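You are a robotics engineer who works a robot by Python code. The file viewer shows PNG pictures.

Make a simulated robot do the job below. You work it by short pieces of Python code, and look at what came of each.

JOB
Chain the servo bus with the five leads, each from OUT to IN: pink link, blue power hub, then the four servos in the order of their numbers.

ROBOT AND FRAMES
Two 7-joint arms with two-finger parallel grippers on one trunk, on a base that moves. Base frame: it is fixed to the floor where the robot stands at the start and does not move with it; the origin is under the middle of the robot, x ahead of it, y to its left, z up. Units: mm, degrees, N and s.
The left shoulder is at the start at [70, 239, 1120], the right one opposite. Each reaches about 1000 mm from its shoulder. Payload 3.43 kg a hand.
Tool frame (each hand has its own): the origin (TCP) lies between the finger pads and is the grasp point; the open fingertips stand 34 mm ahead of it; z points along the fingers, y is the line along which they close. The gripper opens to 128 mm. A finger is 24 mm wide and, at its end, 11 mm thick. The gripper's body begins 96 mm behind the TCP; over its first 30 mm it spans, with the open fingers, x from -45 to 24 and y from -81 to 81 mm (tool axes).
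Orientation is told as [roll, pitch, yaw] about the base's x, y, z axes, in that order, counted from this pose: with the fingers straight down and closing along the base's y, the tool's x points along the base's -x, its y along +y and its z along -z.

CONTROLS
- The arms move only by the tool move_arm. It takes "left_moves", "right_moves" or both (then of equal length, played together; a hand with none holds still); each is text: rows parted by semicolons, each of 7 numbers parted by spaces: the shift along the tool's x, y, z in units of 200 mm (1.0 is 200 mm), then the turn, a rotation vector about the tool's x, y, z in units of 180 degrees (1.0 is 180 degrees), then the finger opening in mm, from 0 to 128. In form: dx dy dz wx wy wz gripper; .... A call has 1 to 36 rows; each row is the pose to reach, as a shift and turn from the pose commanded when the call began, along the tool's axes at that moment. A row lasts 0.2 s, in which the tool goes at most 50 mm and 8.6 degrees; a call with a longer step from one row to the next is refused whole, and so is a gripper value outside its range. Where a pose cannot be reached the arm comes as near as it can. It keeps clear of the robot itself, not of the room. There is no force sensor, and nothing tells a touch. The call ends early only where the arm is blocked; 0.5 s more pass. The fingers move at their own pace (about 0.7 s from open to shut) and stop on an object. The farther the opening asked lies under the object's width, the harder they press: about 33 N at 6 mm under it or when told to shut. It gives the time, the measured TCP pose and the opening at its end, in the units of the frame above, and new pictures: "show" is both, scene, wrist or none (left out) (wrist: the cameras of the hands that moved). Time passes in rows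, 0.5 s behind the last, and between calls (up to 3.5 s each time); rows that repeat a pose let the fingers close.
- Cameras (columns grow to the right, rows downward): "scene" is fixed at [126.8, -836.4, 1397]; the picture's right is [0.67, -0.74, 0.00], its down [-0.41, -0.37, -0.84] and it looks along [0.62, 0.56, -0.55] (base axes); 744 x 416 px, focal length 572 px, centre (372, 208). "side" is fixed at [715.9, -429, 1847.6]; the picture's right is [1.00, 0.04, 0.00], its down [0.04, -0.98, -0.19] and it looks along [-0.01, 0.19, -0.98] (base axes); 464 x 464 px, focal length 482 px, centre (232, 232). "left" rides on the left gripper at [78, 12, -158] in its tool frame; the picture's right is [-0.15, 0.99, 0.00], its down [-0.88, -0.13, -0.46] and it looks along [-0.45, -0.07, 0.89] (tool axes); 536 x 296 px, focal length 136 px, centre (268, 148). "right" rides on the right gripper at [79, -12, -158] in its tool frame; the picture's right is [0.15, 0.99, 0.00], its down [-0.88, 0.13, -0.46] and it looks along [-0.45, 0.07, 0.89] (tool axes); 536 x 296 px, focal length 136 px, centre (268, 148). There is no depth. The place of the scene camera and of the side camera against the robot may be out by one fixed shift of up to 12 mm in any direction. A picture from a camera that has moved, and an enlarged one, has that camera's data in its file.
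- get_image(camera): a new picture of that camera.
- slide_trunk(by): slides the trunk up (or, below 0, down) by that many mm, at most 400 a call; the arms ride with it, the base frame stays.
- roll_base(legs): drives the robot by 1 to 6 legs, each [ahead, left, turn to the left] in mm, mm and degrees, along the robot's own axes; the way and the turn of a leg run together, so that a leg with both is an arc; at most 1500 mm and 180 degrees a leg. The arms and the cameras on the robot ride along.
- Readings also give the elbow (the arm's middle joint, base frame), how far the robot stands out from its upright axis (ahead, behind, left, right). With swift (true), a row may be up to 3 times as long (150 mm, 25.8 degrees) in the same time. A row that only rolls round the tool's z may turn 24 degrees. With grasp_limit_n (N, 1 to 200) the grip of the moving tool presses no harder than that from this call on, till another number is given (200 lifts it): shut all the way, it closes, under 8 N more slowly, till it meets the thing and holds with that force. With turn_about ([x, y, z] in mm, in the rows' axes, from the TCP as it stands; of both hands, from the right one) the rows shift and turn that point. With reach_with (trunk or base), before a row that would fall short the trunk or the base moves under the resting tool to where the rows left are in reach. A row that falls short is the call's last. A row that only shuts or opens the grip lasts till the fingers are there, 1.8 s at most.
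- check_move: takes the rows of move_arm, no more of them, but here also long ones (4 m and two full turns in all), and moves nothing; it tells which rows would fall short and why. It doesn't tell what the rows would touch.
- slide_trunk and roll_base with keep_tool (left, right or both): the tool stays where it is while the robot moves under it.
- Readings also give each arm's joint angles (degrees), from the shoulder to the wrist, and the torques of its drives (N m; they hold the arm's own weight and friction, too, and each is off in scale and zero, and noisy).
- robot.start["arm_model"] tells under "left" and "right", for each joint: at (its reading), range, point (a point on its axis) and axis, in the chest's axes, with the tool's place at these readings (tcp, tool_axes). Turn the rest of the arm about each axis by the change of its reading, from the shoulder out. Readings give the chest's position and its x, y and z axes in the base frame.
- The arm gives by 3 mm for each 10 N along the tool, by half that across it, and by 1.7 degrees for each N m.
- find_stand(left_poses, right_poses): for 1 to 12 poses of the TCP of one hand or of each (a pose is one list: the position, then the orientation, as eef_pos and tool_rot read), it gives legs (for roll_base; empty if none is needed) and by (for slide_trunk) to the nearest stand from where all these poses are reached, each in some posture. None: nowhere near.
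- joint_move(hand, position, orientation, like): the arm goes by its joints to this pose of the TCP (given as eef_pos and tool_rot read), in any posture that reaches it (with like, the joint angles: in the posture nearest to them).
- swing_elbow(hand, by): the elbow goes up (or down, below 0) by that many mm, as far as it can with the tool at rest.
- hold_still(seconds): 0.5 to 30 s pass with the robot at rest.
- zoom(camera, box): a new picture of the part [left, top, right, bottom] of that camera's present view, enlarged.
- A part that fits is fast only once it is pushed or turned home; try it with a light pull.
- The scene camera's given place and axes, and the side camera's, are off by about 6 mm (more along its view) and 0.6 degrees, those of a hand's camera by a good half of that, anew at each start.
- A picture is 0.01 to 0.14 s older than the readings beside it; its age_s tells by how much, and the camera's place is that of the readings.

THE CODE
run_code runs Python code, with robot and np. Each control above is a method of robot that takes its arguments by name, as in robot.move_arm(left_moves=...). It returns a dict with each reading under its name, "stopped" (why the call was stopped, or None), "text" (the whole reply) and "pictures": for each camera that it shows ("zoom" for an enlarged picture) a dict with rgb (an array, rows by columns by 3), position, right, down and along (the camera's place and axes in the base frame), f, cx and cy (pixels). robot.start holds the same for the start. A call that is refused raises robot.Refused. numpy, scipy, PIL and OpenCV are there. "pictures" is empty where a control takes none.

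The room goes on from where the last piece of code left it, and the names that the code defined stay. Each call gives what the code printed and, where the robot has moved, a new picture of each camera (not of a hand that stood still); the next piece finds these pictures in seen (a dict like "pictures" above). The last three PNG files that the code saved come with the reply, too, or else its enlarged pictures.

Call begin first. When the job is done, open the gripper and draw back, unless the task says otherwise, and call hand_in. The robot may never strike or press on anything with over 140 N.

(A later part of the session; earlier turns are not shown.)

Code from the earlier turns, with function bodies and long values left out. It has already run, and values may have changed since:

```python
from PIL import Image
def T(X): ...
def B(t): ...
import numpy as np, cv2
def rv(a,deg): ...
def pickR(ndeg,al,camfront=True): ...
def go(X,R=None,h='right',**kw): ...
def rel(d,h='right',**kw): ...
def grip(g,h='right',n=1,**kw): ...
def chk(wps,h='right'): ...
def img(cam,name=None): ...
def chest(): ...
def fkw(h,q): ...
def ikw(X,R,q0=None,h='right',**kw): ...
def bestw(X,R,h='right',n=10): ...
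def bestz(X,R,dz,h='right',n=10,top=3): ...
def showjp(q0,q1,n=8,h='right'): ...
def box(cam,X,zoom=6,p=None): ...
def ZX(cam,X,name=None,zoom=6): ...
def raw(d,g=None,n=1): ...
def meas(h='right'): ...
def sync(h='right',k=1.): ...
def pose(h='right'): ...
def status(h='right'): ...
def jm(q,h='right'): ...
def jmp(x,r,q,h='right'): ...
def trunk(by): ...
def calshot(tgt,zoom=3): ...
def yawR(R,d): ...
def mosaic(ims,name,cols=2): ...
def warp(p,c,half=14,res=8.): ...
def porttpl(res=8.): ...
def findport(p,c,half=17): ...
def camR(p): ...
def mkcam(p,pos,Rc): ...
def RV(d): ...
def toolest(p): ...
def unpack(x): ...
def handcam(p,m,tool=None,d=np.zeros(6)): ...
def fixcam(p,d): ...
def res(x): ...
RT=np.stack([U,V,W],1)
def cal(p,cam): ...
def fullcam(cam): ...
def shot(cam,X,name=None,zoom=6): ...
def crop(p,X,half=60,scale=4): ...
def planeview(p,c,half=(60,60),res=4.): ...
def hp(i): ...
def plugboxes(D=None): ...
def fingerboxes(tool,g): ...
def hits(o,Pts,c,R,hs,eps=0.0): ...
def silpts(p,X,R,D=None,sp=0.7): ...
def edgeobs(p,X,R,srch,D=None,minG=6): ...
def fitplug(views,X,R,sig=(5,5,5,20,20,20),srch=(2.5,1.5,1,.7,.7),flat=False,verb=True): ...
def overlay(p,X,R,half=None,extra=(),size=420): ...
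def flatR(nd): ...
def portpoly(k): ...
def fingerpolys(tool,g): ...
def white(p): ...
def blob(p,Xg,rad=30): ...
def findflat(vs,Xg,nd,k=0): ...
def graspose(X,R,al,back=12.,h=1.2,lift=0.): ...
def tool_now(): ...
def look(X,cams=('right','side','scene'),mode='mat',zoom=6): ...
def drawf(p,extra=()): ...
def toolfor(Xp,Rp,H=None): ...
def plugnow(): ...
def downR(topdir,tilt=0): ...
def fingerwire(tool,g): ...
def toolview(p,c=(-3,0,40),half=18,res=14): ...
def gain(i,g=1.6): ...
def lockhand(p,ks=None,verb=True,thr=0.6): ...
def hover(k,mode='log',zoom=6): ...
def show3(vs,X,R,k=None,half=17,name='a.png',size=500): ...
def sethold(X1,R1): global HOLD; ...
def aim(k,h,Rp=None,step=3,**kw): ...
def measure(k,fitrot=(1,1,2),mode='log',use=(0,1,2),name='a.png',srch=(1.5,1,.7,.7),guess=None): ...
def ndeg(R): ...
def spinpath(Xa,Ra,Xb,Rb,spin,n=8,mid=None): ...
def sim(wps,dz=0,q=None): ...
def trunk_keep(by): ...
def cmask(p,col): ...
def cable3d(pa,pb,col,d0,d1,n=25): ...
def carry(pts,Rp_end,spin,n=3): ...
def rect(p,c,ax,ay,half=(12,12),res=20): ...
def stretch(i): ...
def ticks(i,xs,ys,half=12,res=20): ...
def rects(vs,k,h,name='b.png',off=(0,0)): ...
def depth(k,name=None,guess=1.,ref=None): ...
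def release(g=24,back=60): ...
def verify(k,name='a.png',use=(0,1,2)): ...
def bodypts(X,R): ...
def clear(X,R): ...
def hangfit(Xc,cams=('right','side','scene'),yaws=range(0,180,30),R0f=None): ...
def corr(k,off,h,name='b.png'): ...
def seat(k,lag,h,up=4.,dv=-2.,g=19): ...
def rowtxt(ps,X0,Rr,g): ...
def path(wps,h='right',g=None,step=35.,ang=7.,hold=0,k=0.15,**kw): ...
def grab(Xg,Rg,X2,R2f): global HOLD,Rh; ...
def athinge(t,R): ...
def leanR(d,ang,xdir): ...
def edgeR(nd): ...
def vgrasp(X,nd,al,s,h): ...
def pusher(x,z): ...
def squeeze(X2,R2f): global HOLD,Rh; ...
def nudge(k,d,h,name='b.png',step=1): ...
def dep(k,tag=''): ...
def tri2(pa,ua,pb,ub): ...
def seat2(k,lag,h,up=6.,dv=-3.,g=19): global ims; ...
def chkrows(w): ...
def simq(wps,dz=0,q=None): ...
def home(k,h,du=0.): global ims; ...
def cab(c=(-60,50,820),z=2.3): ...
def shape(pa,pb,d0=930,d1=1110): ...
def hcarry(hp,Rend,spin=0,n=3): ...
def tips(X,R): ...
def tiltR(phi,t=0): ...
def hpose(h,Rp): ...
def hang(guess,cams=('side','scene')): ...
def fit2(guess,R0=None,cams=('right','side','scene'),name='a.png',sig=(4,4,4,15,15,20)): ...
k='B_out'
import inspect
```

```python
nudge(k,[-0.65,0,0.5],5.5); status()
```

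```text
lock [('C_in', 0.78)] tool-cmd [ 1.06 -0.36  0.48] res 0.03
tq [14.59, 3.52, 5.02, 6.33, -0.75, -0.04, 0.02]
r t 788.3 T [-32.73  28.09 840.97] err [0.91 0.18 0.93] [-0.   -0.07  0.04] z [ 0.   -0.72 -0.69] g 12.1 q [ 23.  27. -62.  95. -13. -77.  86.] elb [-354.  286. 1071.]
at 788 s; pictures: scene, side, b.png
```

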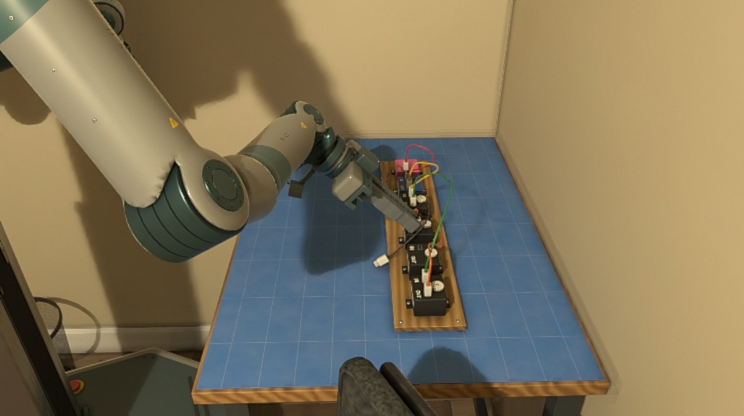

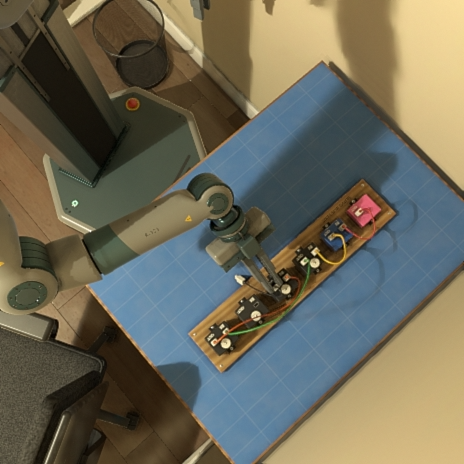

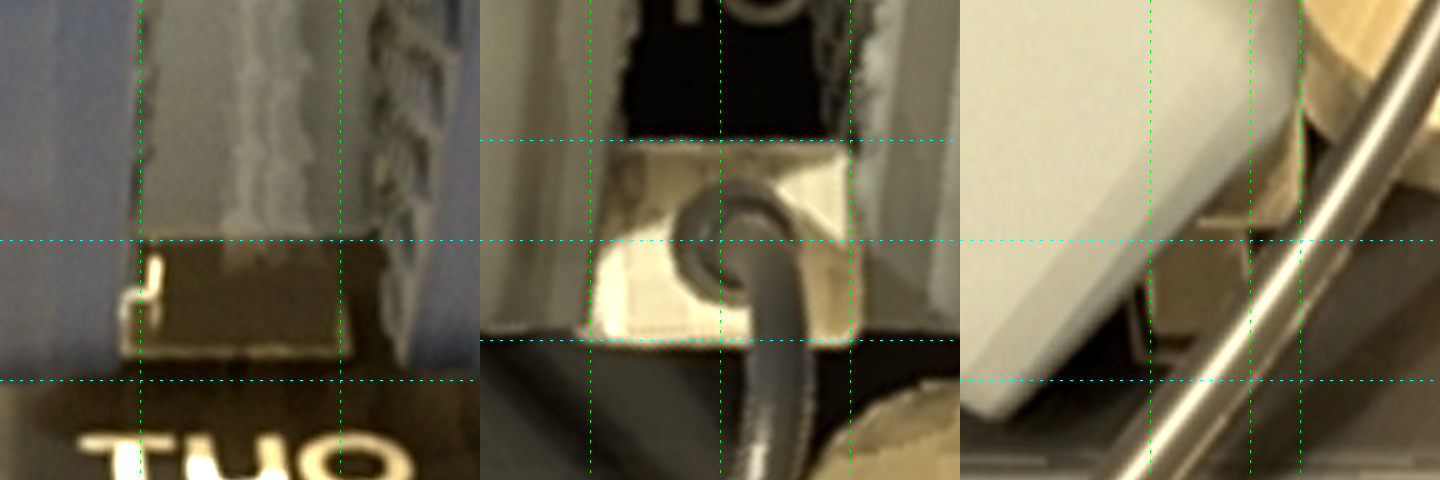

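```python
nudge(k,[-0.5,0,0.2],5.7); status()
```

```text
lock [('C_in', 0.78)] tool-cmd [ 0.96 -0.59 -0.22] res 0.045
tq [14.72, 4.57, 5.73, 6.41, -0.79, -0.4, 0.13]
r t 788.8 T [-33.23  28.09 841.17] err [ 0.15 -0.27 -0.57] [-0.   -0.14  0.12] z [ 0.   -0.72 -0.69] g 12.1 q [ 23.  27. -62.  95. -13. -77.  87.] elb [-354.  283. 1073.]
at 789 s; pictures: scene, side, b.png
```

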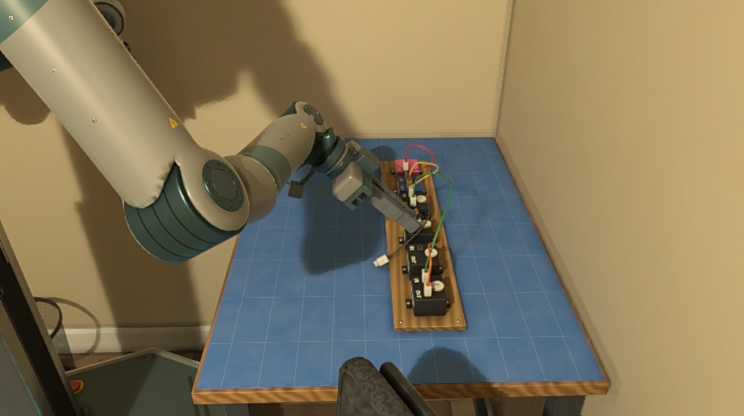

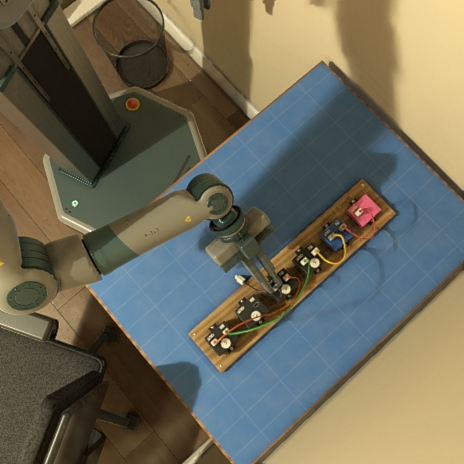

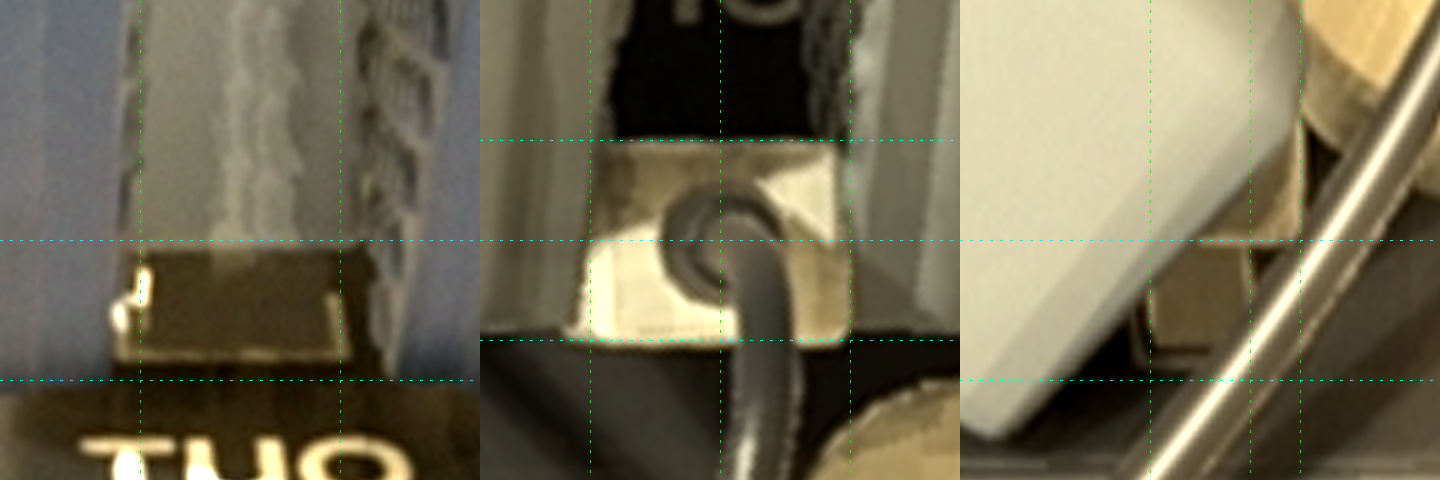

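```python
ims=[]
rel([0.2,0,-3],step=1.5,k=0);dep(k,'3')
rel([0,0,-4],step=1.5,k=0);dep(k,'7'); status()
im=np.array(Image.open('t.png'))[:,:,:3];mosaic(ims,'b.png',3);Image.fromarray(im).save('a.png')
```

```text
lock [('C_in', 0.73)] tool-cmd [ 0.34 -0.26  1.82] res 0.027
3 tq [13.16, 3.79, 4.23, 4.81, -0.08, -0.34, 0.06] lag [1.1 0.4 2.3]
lock [('C_in', 0.64)] tool-cmd [ 0.42 -0.56  3.75] res 0.084
7 tq [12.61, 3.19, 3.55, 3.43, 0.29, -0.11, 0.14] lag [0.4 0.5 5. ]
r t 790.9 T [-33.03  28.09 834.17] err [0.42 0.52 5.03] [-0.5  -0.14 -0.48] z [ 0.   -0.72 -0.69] g 12.1 q [ 24.  27. -63.  94. -14. -77.  88.] elb [-352.  281. 1068.]
at 791 s; pictures: scene, side, t.png, b.png, a.png
```

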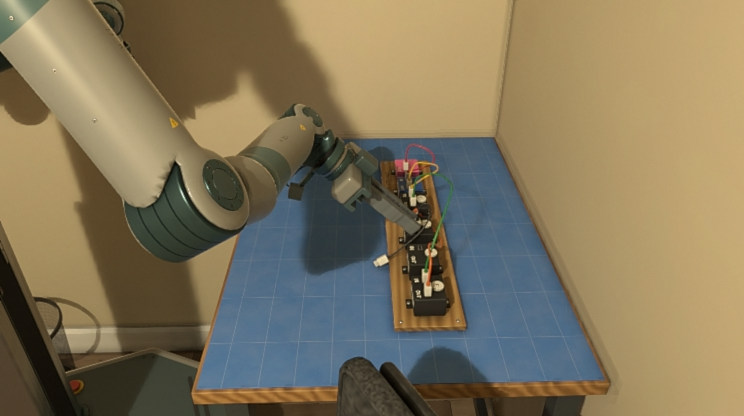

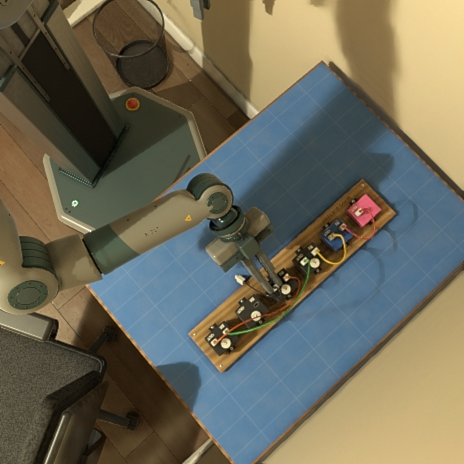

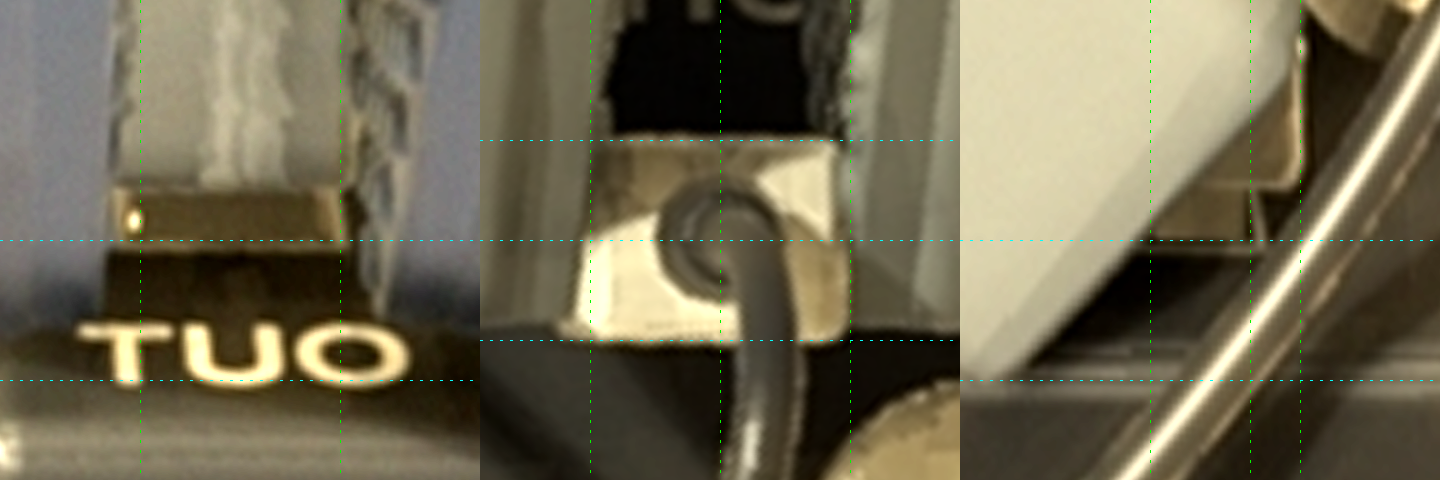

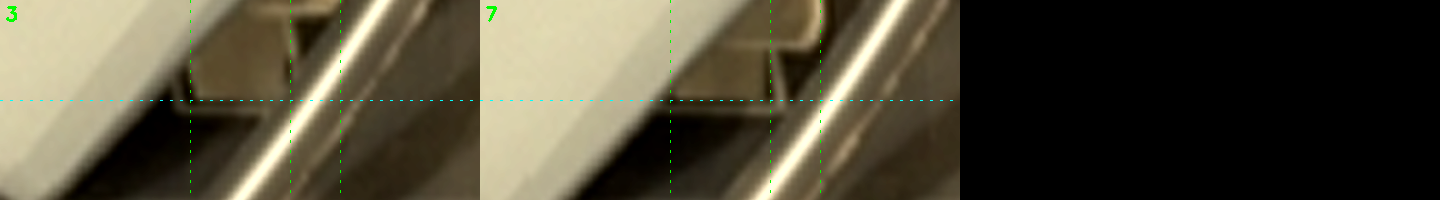

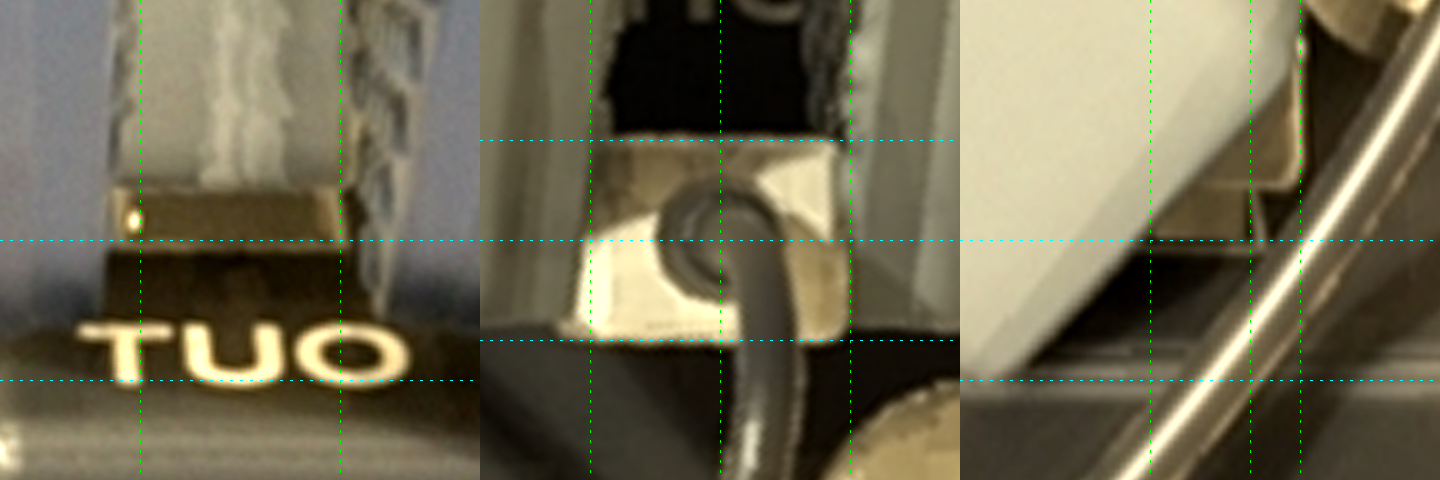

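```python
ims=[]
rel([0,0,5.0],step=2,k=0);dep(k,'eased');grip(16.5);dep(k,'open');rel([0,-4,6],step=2,k=0);dep(k,'up');grip(0);dep(k,'regrip');status()
im=np.array(Image.open('t.png'))[:,:,:3];mosaic(ims,'b.png',3);Image.fromarray(im).save('a.png')
```

```text
lock [('C_in', 0.8)] tool-cmd [ 0.49  0.37 -0.63] res 0.024
eased tq [15.84, 4.24, 6.15, 6.22, -0.81, -0.46, 0.07] lag [0.4 0.3 0.2]
lock [('C_in', 0.82)] tool-cmd [-0.76 -0.6  -0.47] res 0.039
open tq [15.92, 2.2, 4.65, 7.89, -0.74, -0.14, 0.1] lag [-1.3 -1.3 -0.7]
lock [('C_in', 0.82), ('B_out', 0.61)] tool-cmd [-0.61 -4.35 -1.08] res 3.0869999999999997
up tq [15.96, 2.52, 5.29, 7.36, -0.65, -0.13, 0.09] lag [ 0.8 -0.4 -1.6]
lock [('C_in', 0.82)] tool-cmd [ 0.96 -0.17 -0.7 ] res 0.024
regrip tq [14.63, 4.03, 4.6, 7.38, -0.6, -0.37, 0.06] lag [ 0.8 -0.4 -1.3]
r t 794.2 T [-33.03  24.09 845.17] err [ 0.83 -0.42 -1.27] [ 0.1  -0.21 -0.21] z [ 0.   -0.72 -0.69] g 11.9 q [ 24.  27. -63.  95. -12. -77.  87.] elb [-355.  282. 1068.]
at 794 s; pictures: scene, right, side, t.png, b.png, a.png
```

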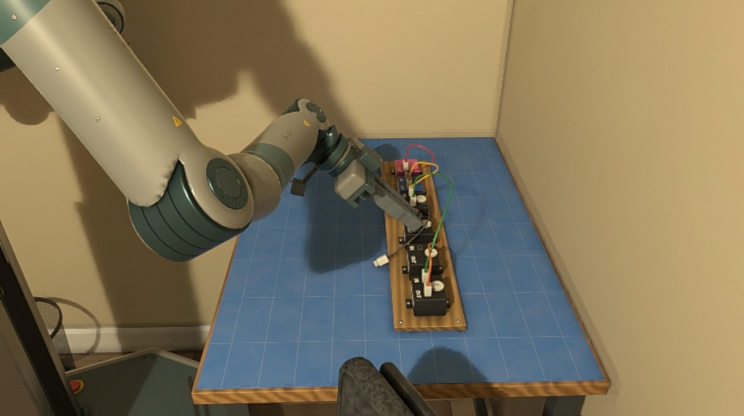

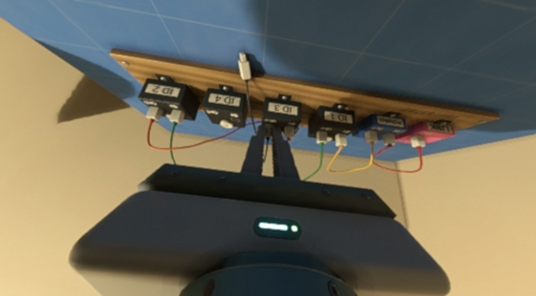

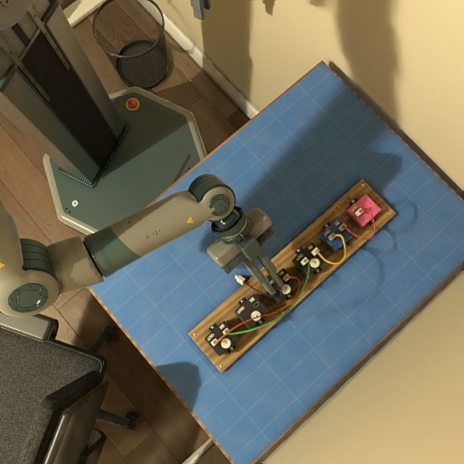

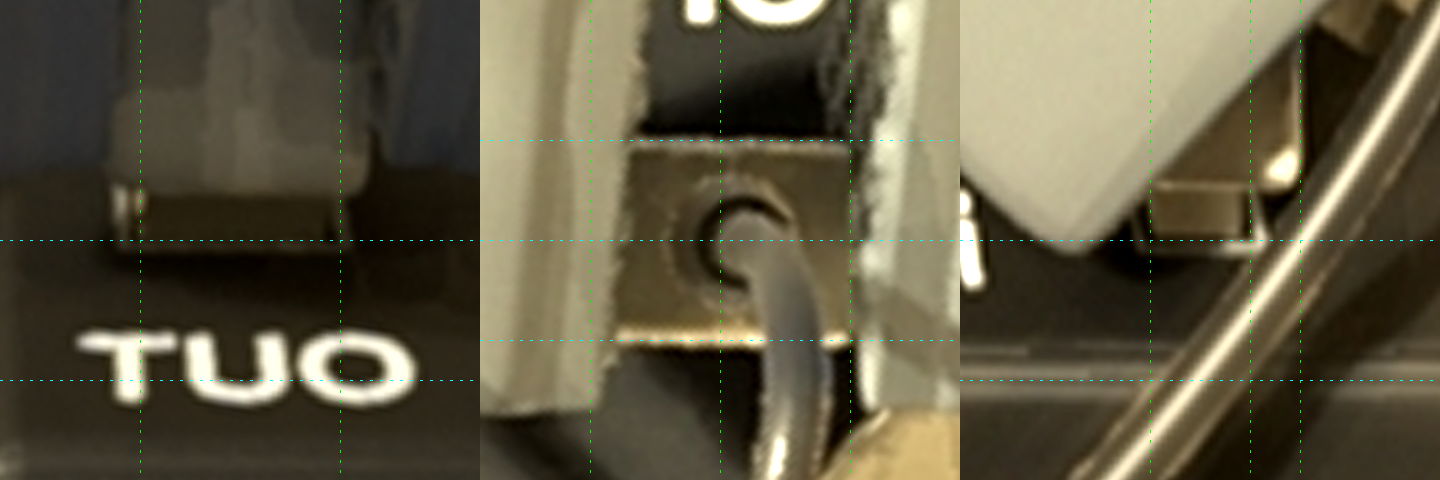

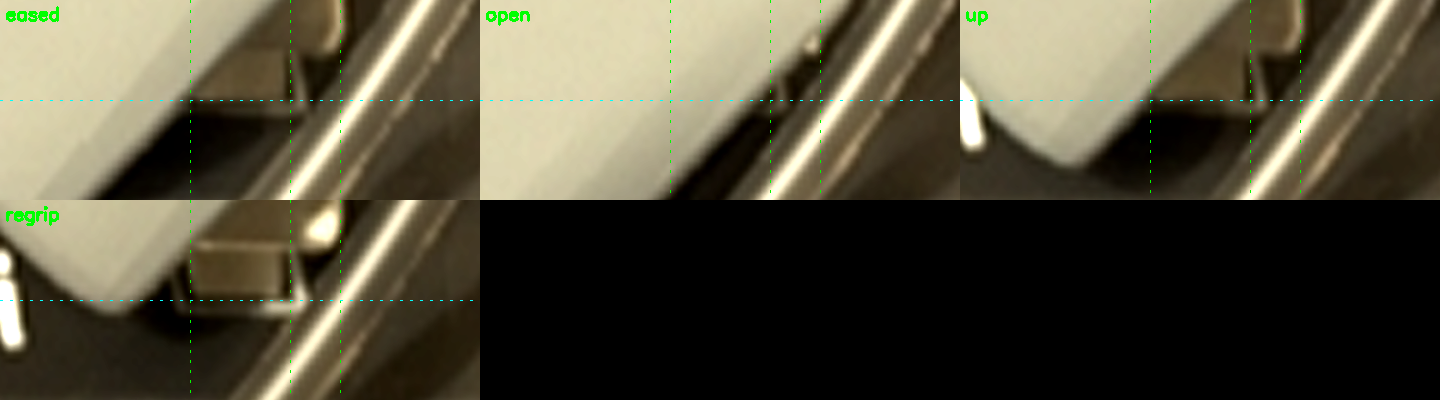

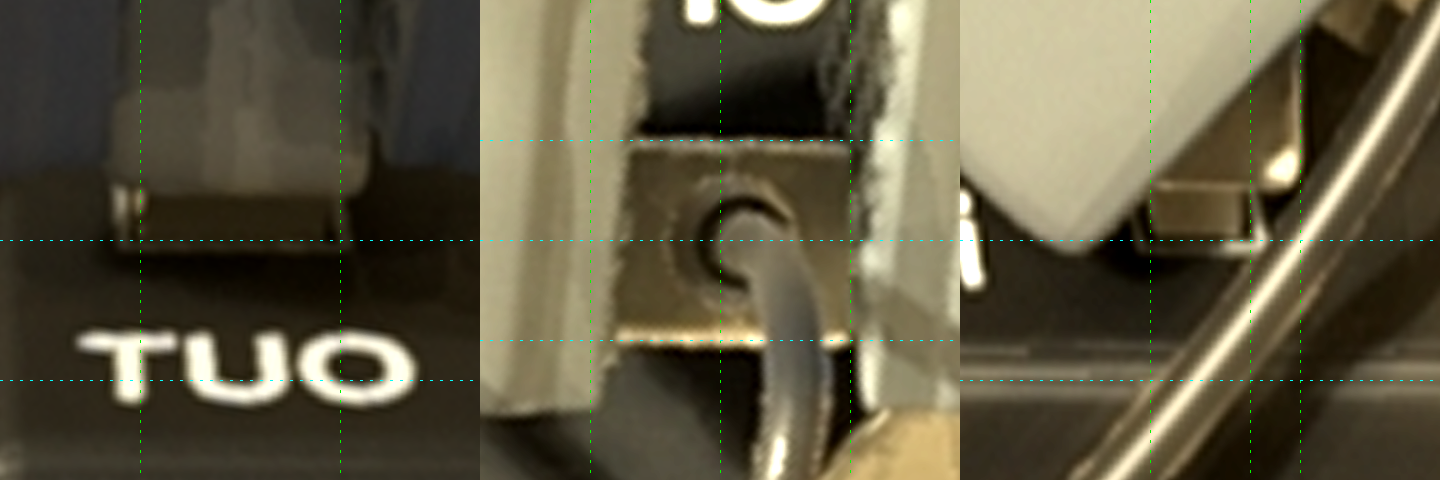

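```python
home(k,4.3,du=-0.5)
```

```text
lock [('C_in', 0.69)] tool-cmd [ 1.18 -0.68  2.64] res 0.069
half tq [12.79, 3.65, 3.87, 4.02, 0.38, -0.34, -0.03] lag [-0.2  0.   2.9]
no ports
pushed tq [7.04, 3.94, 0.96, 1.5, 2.12, 0.15, 0.1] lag [-0.6  0.7  7.7]
lock [('C_in', 0.83)] tool-cmd [ 1.23  0.12 -1.08] res 0.033
pulled tq [15.1, 4.54, 5.45, 7.85, -0.86, -1.06, -0.02] lag [ 1.4 -0.4 -1. ]
no ports
pushed again tq [7.13, 4.66, 1.06, 1.0, 2.31, -0.37, 0.03] lag [1.5 0.3 8.8]
lock [('C_in', 0.75)] tool-cmd [ 1.11 -0.48  0.71] res 0.018
eased tq [13.27, 4.9, 4.3, 4.56, 0.01, -0.81, -0.07] lag [ 1.4 -0.2  1.1]
r t 801.9 T [-33.53  24.09 839.87] err [ 1.4  -0.21  1.13] [-0.2  -0.14 -0.08] z [ 0.   -0.72 -0.69] g 11.9 q [ 24.  27. -63.  94. -13. -77.  87.] elb [-354.  278. 1072.]
at 802 s; pictures: scene, right, side, t.png, b.png, a.png
```

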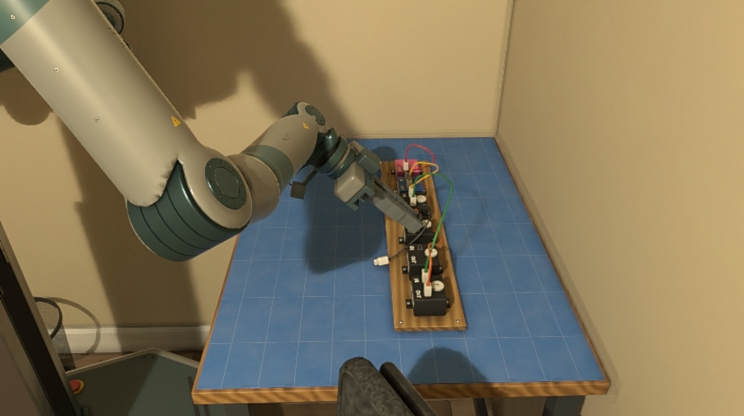

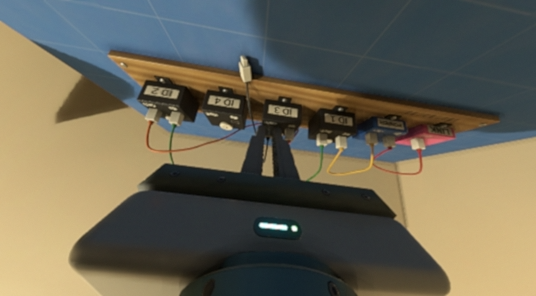

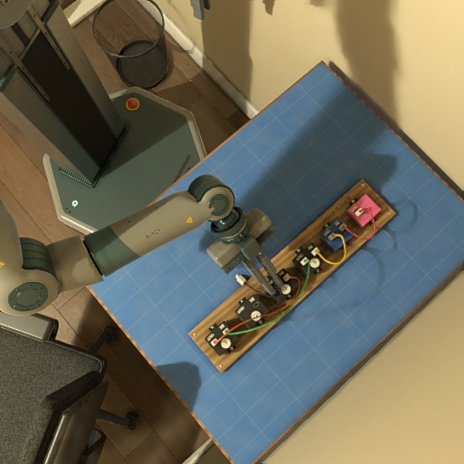

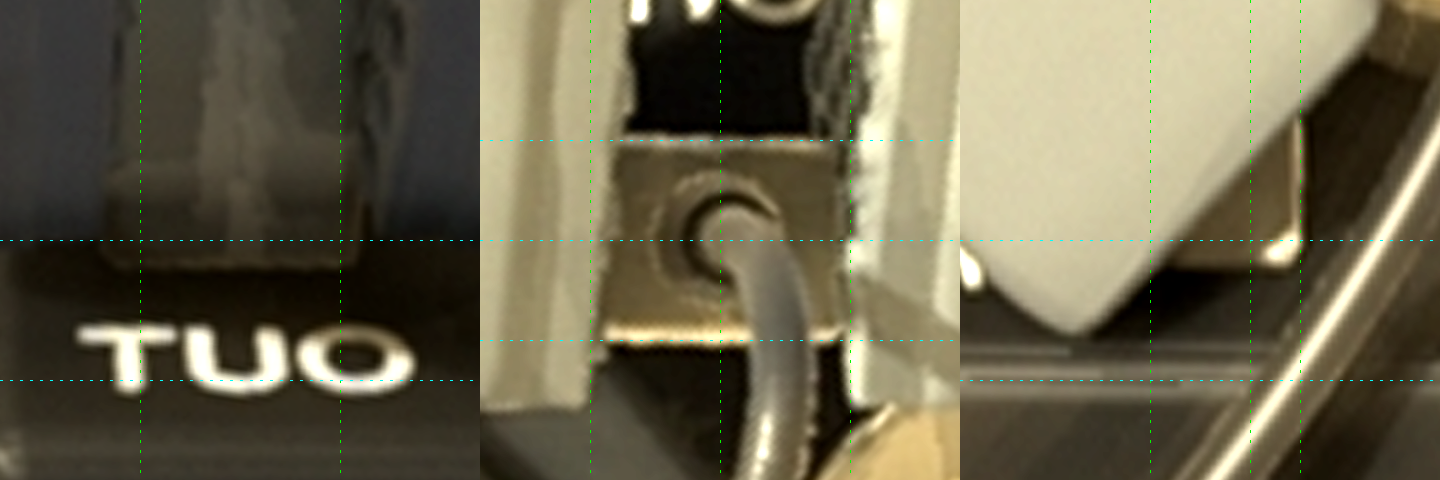

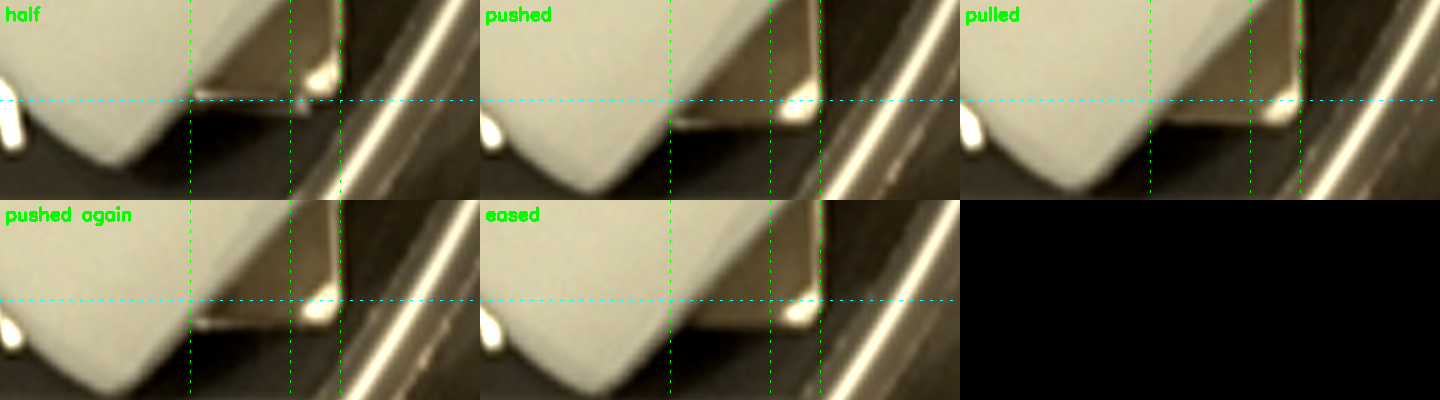

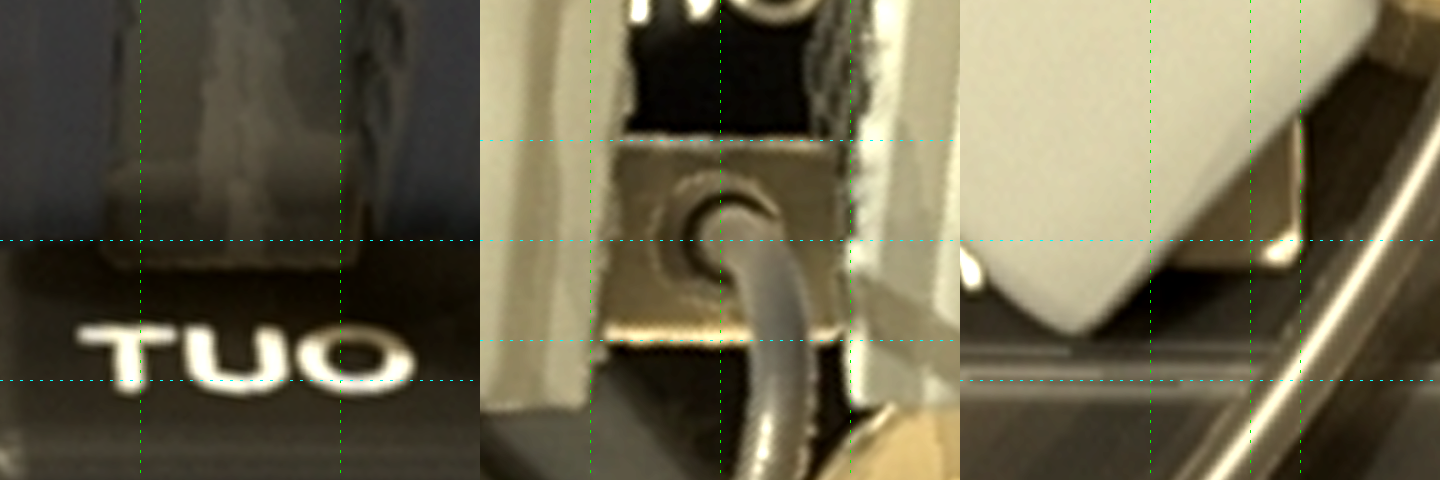

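```python
grip(19); rel([0.8,6,6],step=2,k=0); rel([0,30,30],step=8,k=0); rel([-15,30,20],step=10); status()
verify('B_out')
vs=cab(np.array([-60,30,800.]),6)
```

```text
r t 806.8 T [-47.67  90.1  895.7 ] err [ 0.39  0.03 -1.  ] [-0.09 -0.12  0.01] z [ 0.   -0.72 -0.69] g 18.8 q [ 20.  30. -64. 112. -15. -90.  86.] elb [-386.  291. 1071.]
lock [('C_in', 0.82)] tool-cmd [-0.29  0.14 -0.68] res 0.06
plug [-32.54  -0.1  805.33] n [-0.01 -0.01 -1.  ] w [-1.    0.03  0.01]  right:60/0.10/-0.09 side:94/0.08/-0.03 scene:65/0.05/-0.04
B_out [-0.56 -0.1  -0.38]
at 807 s; pictures: scene, right, side, a.png, b.png
```

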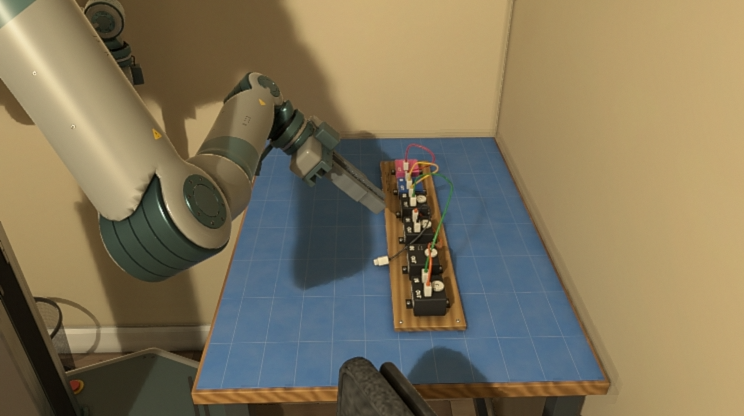

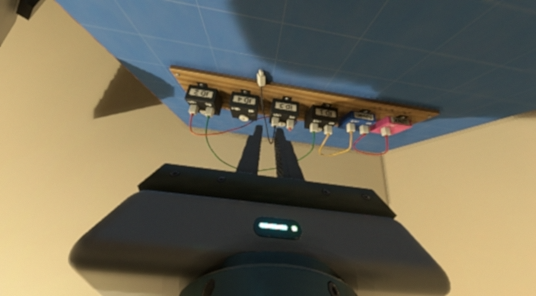

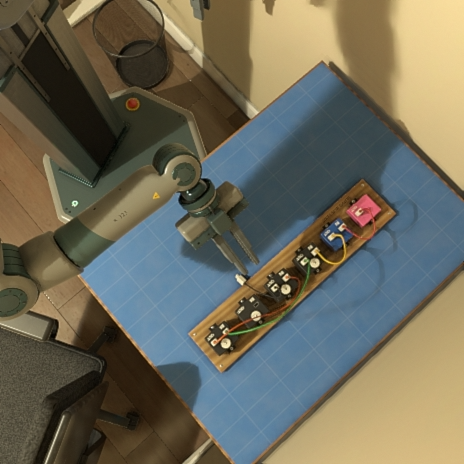

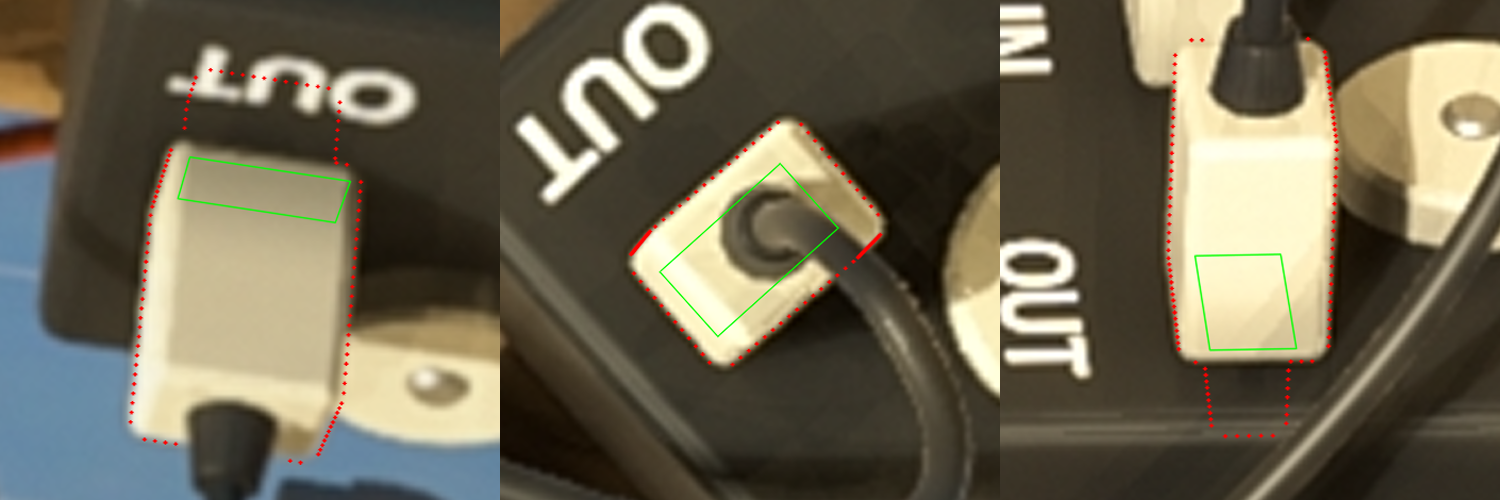

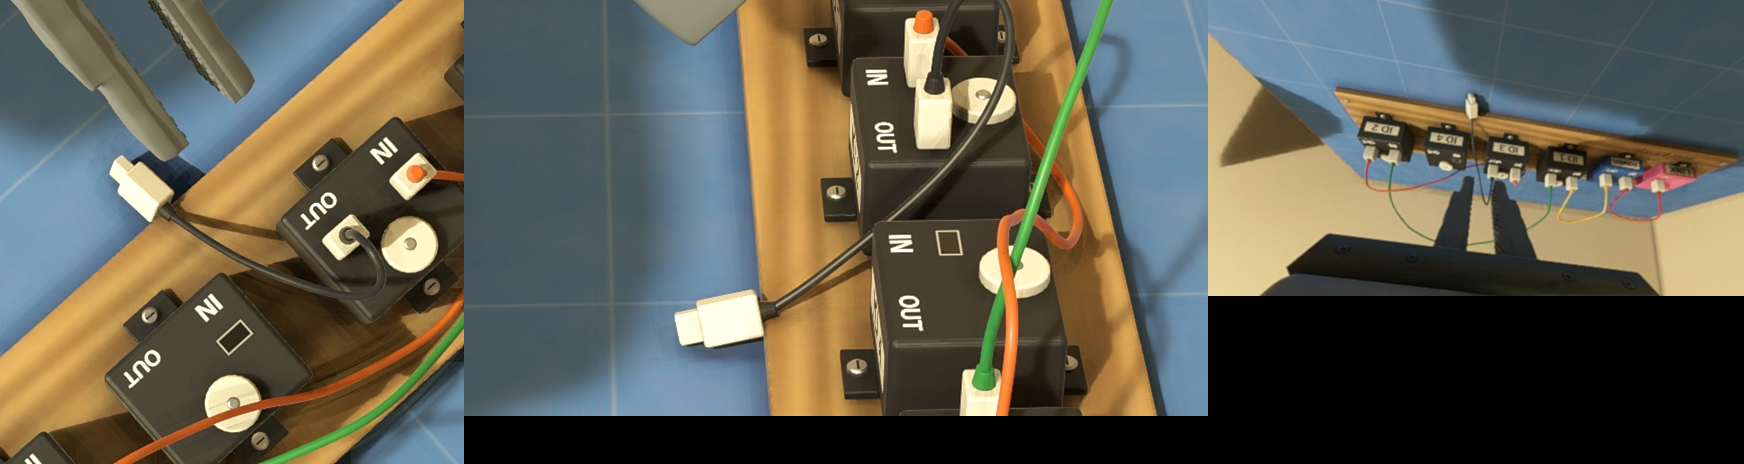

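```python
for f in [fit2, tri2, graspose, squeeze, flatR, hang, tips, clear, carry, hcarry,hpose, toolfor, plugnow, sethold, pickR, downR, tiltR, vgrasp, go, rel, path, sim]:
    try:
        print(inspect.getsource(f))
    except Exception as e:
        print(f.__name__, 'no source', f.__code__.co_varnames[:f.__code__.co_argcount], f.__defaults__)
Xg=tri2(vs[0],(133,175),vs[1],(703-464,325)); print(Xg)
Xg2=tri2(vs[0],(166,210),vs[1],(768-464,311)); print(Xg2)
```

```text
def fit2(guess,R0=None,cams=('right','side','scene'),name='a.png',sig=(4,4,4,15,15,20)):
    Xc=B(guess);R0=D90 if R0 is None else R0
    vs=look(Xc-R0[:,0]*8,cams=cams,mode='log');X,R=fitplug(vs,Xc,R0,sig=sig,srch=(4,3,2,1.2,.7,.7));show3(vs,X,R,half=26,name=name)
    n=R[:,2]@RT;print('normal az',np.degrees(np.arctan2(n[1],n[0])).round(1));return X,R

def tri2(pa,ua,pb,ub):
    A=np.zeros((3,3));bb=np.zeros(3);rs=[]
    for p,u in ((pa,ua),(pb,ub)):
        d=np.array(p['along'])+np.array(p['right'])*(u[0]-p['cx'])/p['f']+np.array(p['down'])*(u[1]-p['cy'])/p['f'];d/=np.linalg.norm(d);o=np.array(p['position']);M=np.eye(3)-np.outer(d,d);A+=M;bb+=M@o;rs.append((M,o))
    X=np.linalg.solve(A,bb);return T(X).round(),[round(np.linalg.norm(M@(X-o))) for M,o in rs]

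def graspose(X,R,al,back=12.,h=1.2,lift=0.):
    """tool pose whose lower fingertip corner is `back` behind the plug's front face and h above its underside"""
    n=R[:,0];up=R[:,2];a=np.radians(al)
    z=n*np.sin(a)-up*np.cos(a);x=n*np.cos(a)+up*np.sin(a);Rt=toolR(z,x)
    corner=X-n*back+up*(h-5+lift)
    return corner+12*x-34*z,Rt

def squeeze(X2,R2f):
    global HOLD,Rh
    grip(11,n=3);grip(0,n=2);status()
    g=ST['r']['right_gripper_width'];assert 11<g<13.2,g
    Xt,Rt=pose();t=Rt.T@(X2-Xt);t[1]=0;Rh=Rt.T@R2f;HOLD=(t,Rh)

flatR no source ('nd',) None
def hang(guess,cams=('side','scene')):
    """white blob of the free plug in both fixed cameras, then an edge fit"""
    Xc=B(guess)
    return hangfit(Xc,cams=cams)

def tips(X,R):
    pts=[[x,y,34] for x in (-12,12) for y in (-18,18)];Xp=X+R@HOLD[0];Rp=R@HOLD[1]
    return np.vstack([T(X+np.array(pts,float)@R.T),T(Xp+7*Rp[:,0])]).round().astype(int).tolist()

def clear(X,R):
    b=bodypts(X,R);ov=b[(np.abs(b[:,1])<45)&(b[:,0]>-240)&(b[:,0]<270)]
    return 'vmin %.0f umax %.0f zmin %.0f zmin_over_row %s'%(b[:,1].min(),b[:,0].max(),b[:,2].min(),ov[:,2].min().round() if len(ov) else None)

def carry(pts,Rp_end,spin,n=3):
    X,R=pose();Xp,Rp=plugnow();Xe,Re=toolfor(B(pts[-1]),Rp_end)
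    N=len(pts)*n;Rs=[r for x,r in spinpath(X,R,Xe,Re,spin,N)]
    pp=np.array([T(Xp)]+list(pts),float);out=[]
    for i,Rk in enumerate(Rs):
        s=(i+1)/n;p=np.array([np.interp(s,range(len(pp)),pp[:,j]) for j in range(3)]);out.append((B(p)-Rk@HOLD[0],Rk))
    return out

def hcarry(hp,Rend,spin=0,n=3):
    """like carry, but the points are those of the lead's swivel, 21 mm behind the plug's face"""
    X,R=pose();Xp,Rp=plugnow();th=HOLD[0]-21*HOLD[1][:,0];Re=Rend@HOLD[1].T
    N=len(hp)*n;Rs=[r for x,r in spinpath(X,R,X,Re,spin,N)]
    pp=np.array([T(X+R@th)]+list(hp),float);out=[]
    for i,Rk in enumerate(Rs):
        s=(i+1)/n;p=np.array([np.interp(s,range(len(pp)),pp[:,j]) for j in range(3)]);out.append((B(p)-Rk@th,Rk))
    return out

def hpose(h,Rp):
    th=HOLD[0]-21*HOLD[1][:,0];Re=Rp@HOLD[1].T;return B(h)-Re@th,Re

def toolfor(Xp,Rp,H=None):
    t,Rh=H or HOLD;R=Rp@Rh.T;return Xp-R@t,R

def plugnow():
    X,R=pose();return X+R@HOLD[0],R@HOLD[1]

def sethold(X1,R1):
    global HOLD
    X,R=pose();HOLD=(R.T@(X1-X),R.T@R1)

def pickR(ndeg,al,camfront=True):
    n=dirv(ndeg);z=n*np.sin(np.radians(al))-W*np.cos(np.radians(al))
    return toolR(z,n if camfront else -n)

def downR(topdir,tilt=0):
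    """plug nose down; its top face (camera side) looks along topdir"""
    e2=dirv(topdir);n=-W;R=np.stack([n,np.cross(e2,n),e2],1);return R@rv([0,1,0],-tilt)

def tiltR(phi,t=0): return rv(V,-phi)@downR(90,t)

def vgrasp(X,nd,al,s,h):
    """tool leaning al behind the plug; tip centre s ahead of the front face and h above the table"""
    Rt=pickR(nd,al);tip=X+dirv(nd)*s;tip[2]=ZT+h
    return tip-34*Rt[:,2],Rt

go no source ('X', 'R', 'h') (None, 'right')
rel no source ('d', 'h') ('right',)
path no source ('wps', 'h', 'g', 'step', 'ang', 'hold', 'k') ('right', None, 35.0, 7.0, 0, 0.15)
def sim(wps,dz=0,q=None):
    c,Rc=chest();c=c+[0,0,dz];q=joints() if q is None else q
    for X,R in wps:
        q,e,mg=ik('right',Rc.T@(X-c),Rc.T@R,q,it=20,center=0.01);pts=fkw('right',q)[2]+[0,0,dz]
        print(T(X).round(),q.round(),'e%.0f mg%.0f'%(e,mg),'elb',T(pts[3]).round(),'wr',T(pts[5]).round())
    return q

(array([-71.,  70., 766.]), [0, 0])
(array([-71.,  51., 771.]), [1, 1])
at 807 s; pictures: none, as the robot has not moved
```

```python
print(flatR(90)); 
def poseR(nd,pitch,roll): return flatR(nd)@rv([0,1,0],pitch)@rv([1,0,0],roll)
def angs(R):
    n=R[:,0]@RT; nd=np.degrees(np.arctan2(n[1],n[0])); pt=-np.degrees(np.arcsin(n[2])); R0=poseR(nd,pt,0); ro=np.degrees(np.arctan2(R[:,1]@R0[:,2],R[:,1]@R0[:,1])); return np.round([nd,pt,ro],1)
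print((poseR(90,15,0)[:,0]@RT))
res=[]
for ro,nm in ((-50,'a.png'),(-80,'b.png'),(50,'c.png')):
    X2,R2=fit2(np.array([-71,71,766.]),poseR(90,14,ro),name=nm,sig=(4,4,4,25,15,15)); print(ro,T(X2),angs(R2)); res.append((X2,R2))
```

```text
[[-0.69 -0.73  0.  ]
 [ 0.73 -0.69  0.  ]
 [ 0.    0.    1.  ]]
[ 0.    0.97 -0.26]
plug [-72.36  70.92 767.49] n [-0.09  0.98 -0.16] w [-0.45 -0.18 -0.87]  right:86/0.22/-0.02 side:97/0.05/0.04 scene:109/0.04/0.04
normal az -179.9
-50 [-72.36  70.92 767.49] [ 95.    9.4 -62.4]
plug [-72.35  70.91 767.48] n [-0.09  0.98 -0.16] w [-0.45 -0.18 -0.87]  right:86/0.22/-0.02 side:97/0.05/0.04 scene:109/0.03/0.03
normal az -179.9
-80 [-72.35  70.91 767.48] [ 95.    9.4 -62.3]
plug [-71.61  70.93 766.6 ] n [-0.1   0.98 -0.17] w [-0.4   0.11  0.91]  right:40/0.12/-0.07 side:56/0.15/-0.05 scene:93/0.05/-0.03
normal az 9.8
50 [-71.61  70.93 766.6 ] [95.7  9.6 67. ]
at 807 s; pictures: a.png, b.png, c.png
```

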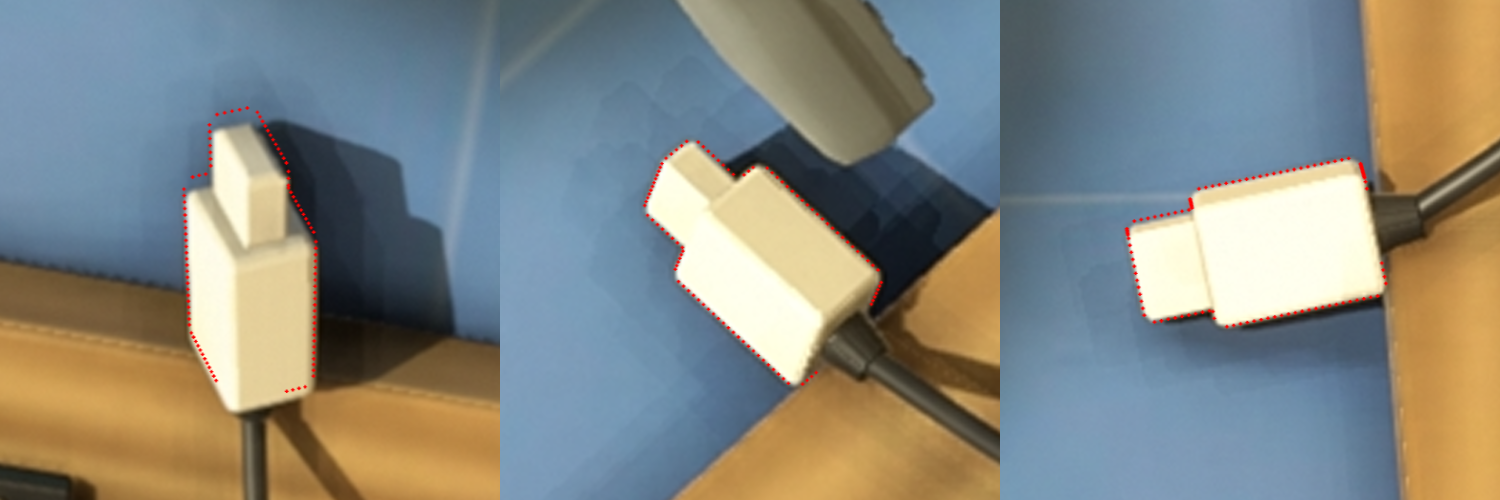

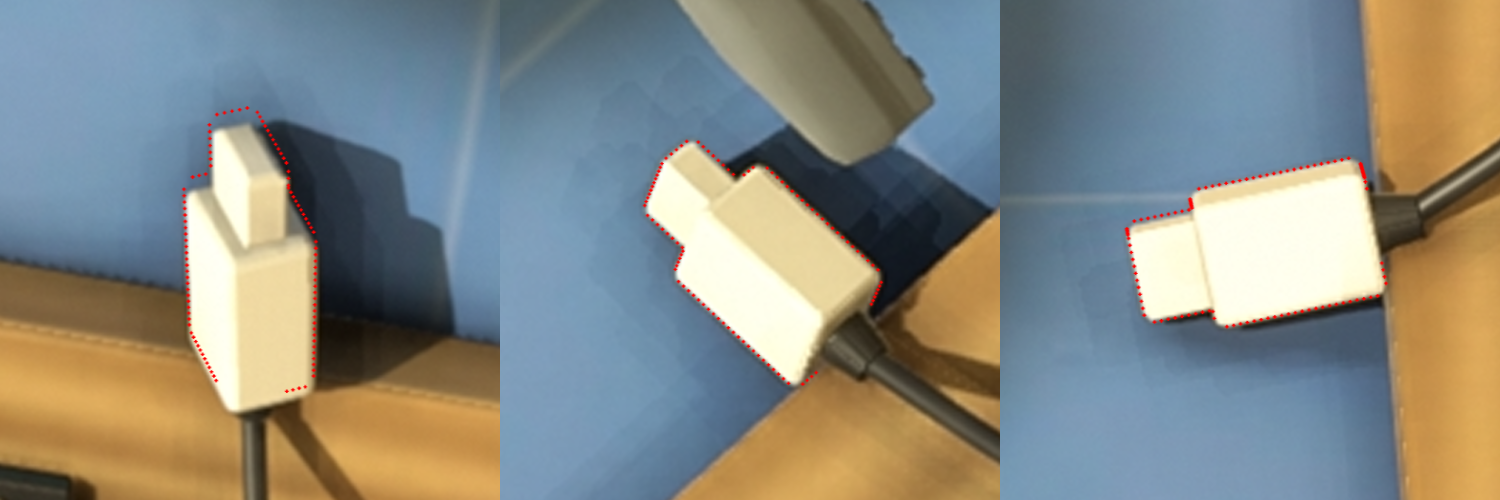

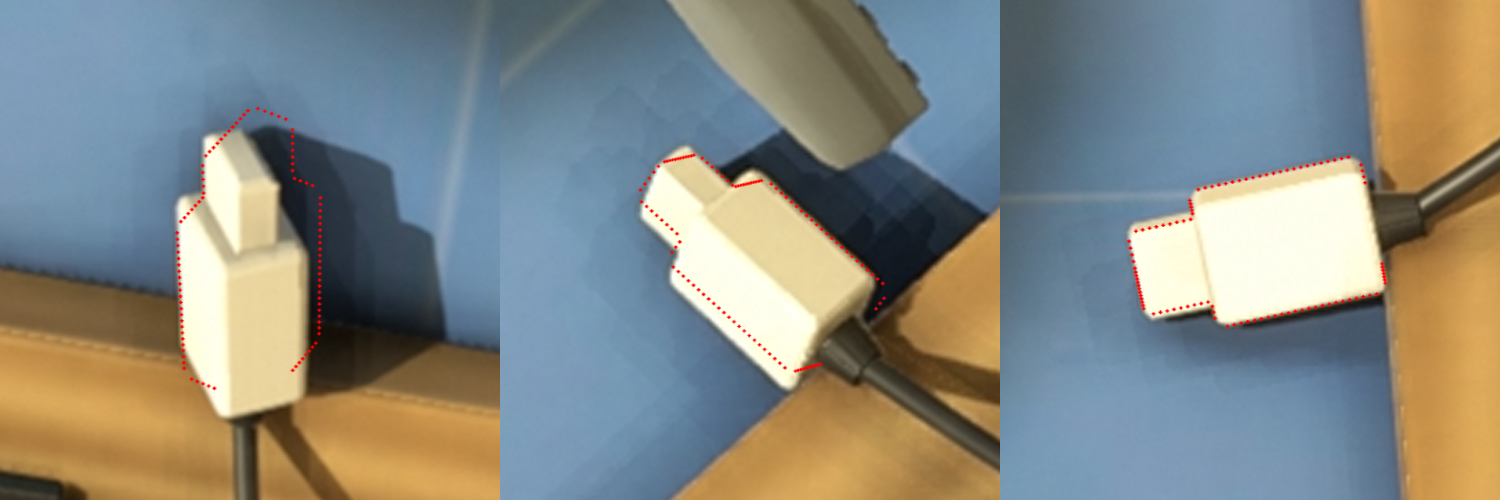

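```python
X2,R2=res[0]
Rv=pickR(92,0); Xa=B(np.array([-61,75.5,807.]))
X0,R0=pose()
wps=[(B(np.array([-55,85,890.])),pickR(92,-22)),(B(np.array([-61,76,860.])),Rv),(Xa,Rv)]
sim(wps); print([clear(*w) for w in wps]); print((Rv.T@RT).round(2)); print(chest()[0])
```

```text
[-55.  85. 890.] [ 26.  32. -55. 109.  18. -91.  75.] e0 mg24 elb [-385.  261. 1098.] wr [ -58.  173. 1109.]
[-61.  76. 860.] [ 32.  31. -53.  93.  43. -91.  65.] e0 mg24 elb [-362.  229. 1116.] wr [ -61.   76. 1096.]
[-61.  76. 807.] [ 31.  29. -55.  85.  42. -84.  62.] e0 mg31 elb [-351.  238. 1105.] wr [ -61.   76. 1043.]
['vmin 76 umax 30 zmin 970 zmin_over_row None', 'vmin 21 umax 26 zmin 956 zmin_over_row 956.0', 'vmin 21 umax 26 zmin 903 zmin_over_row 903.0']
[[-0.03  1.    0.  ]
 [ 1.    0.03  0.  ]
 [ 0.    0.   -1.  ]]
[ 320.8  114.4 1426.4]
at 807 s; pictures: none, as the robot has not moved
```

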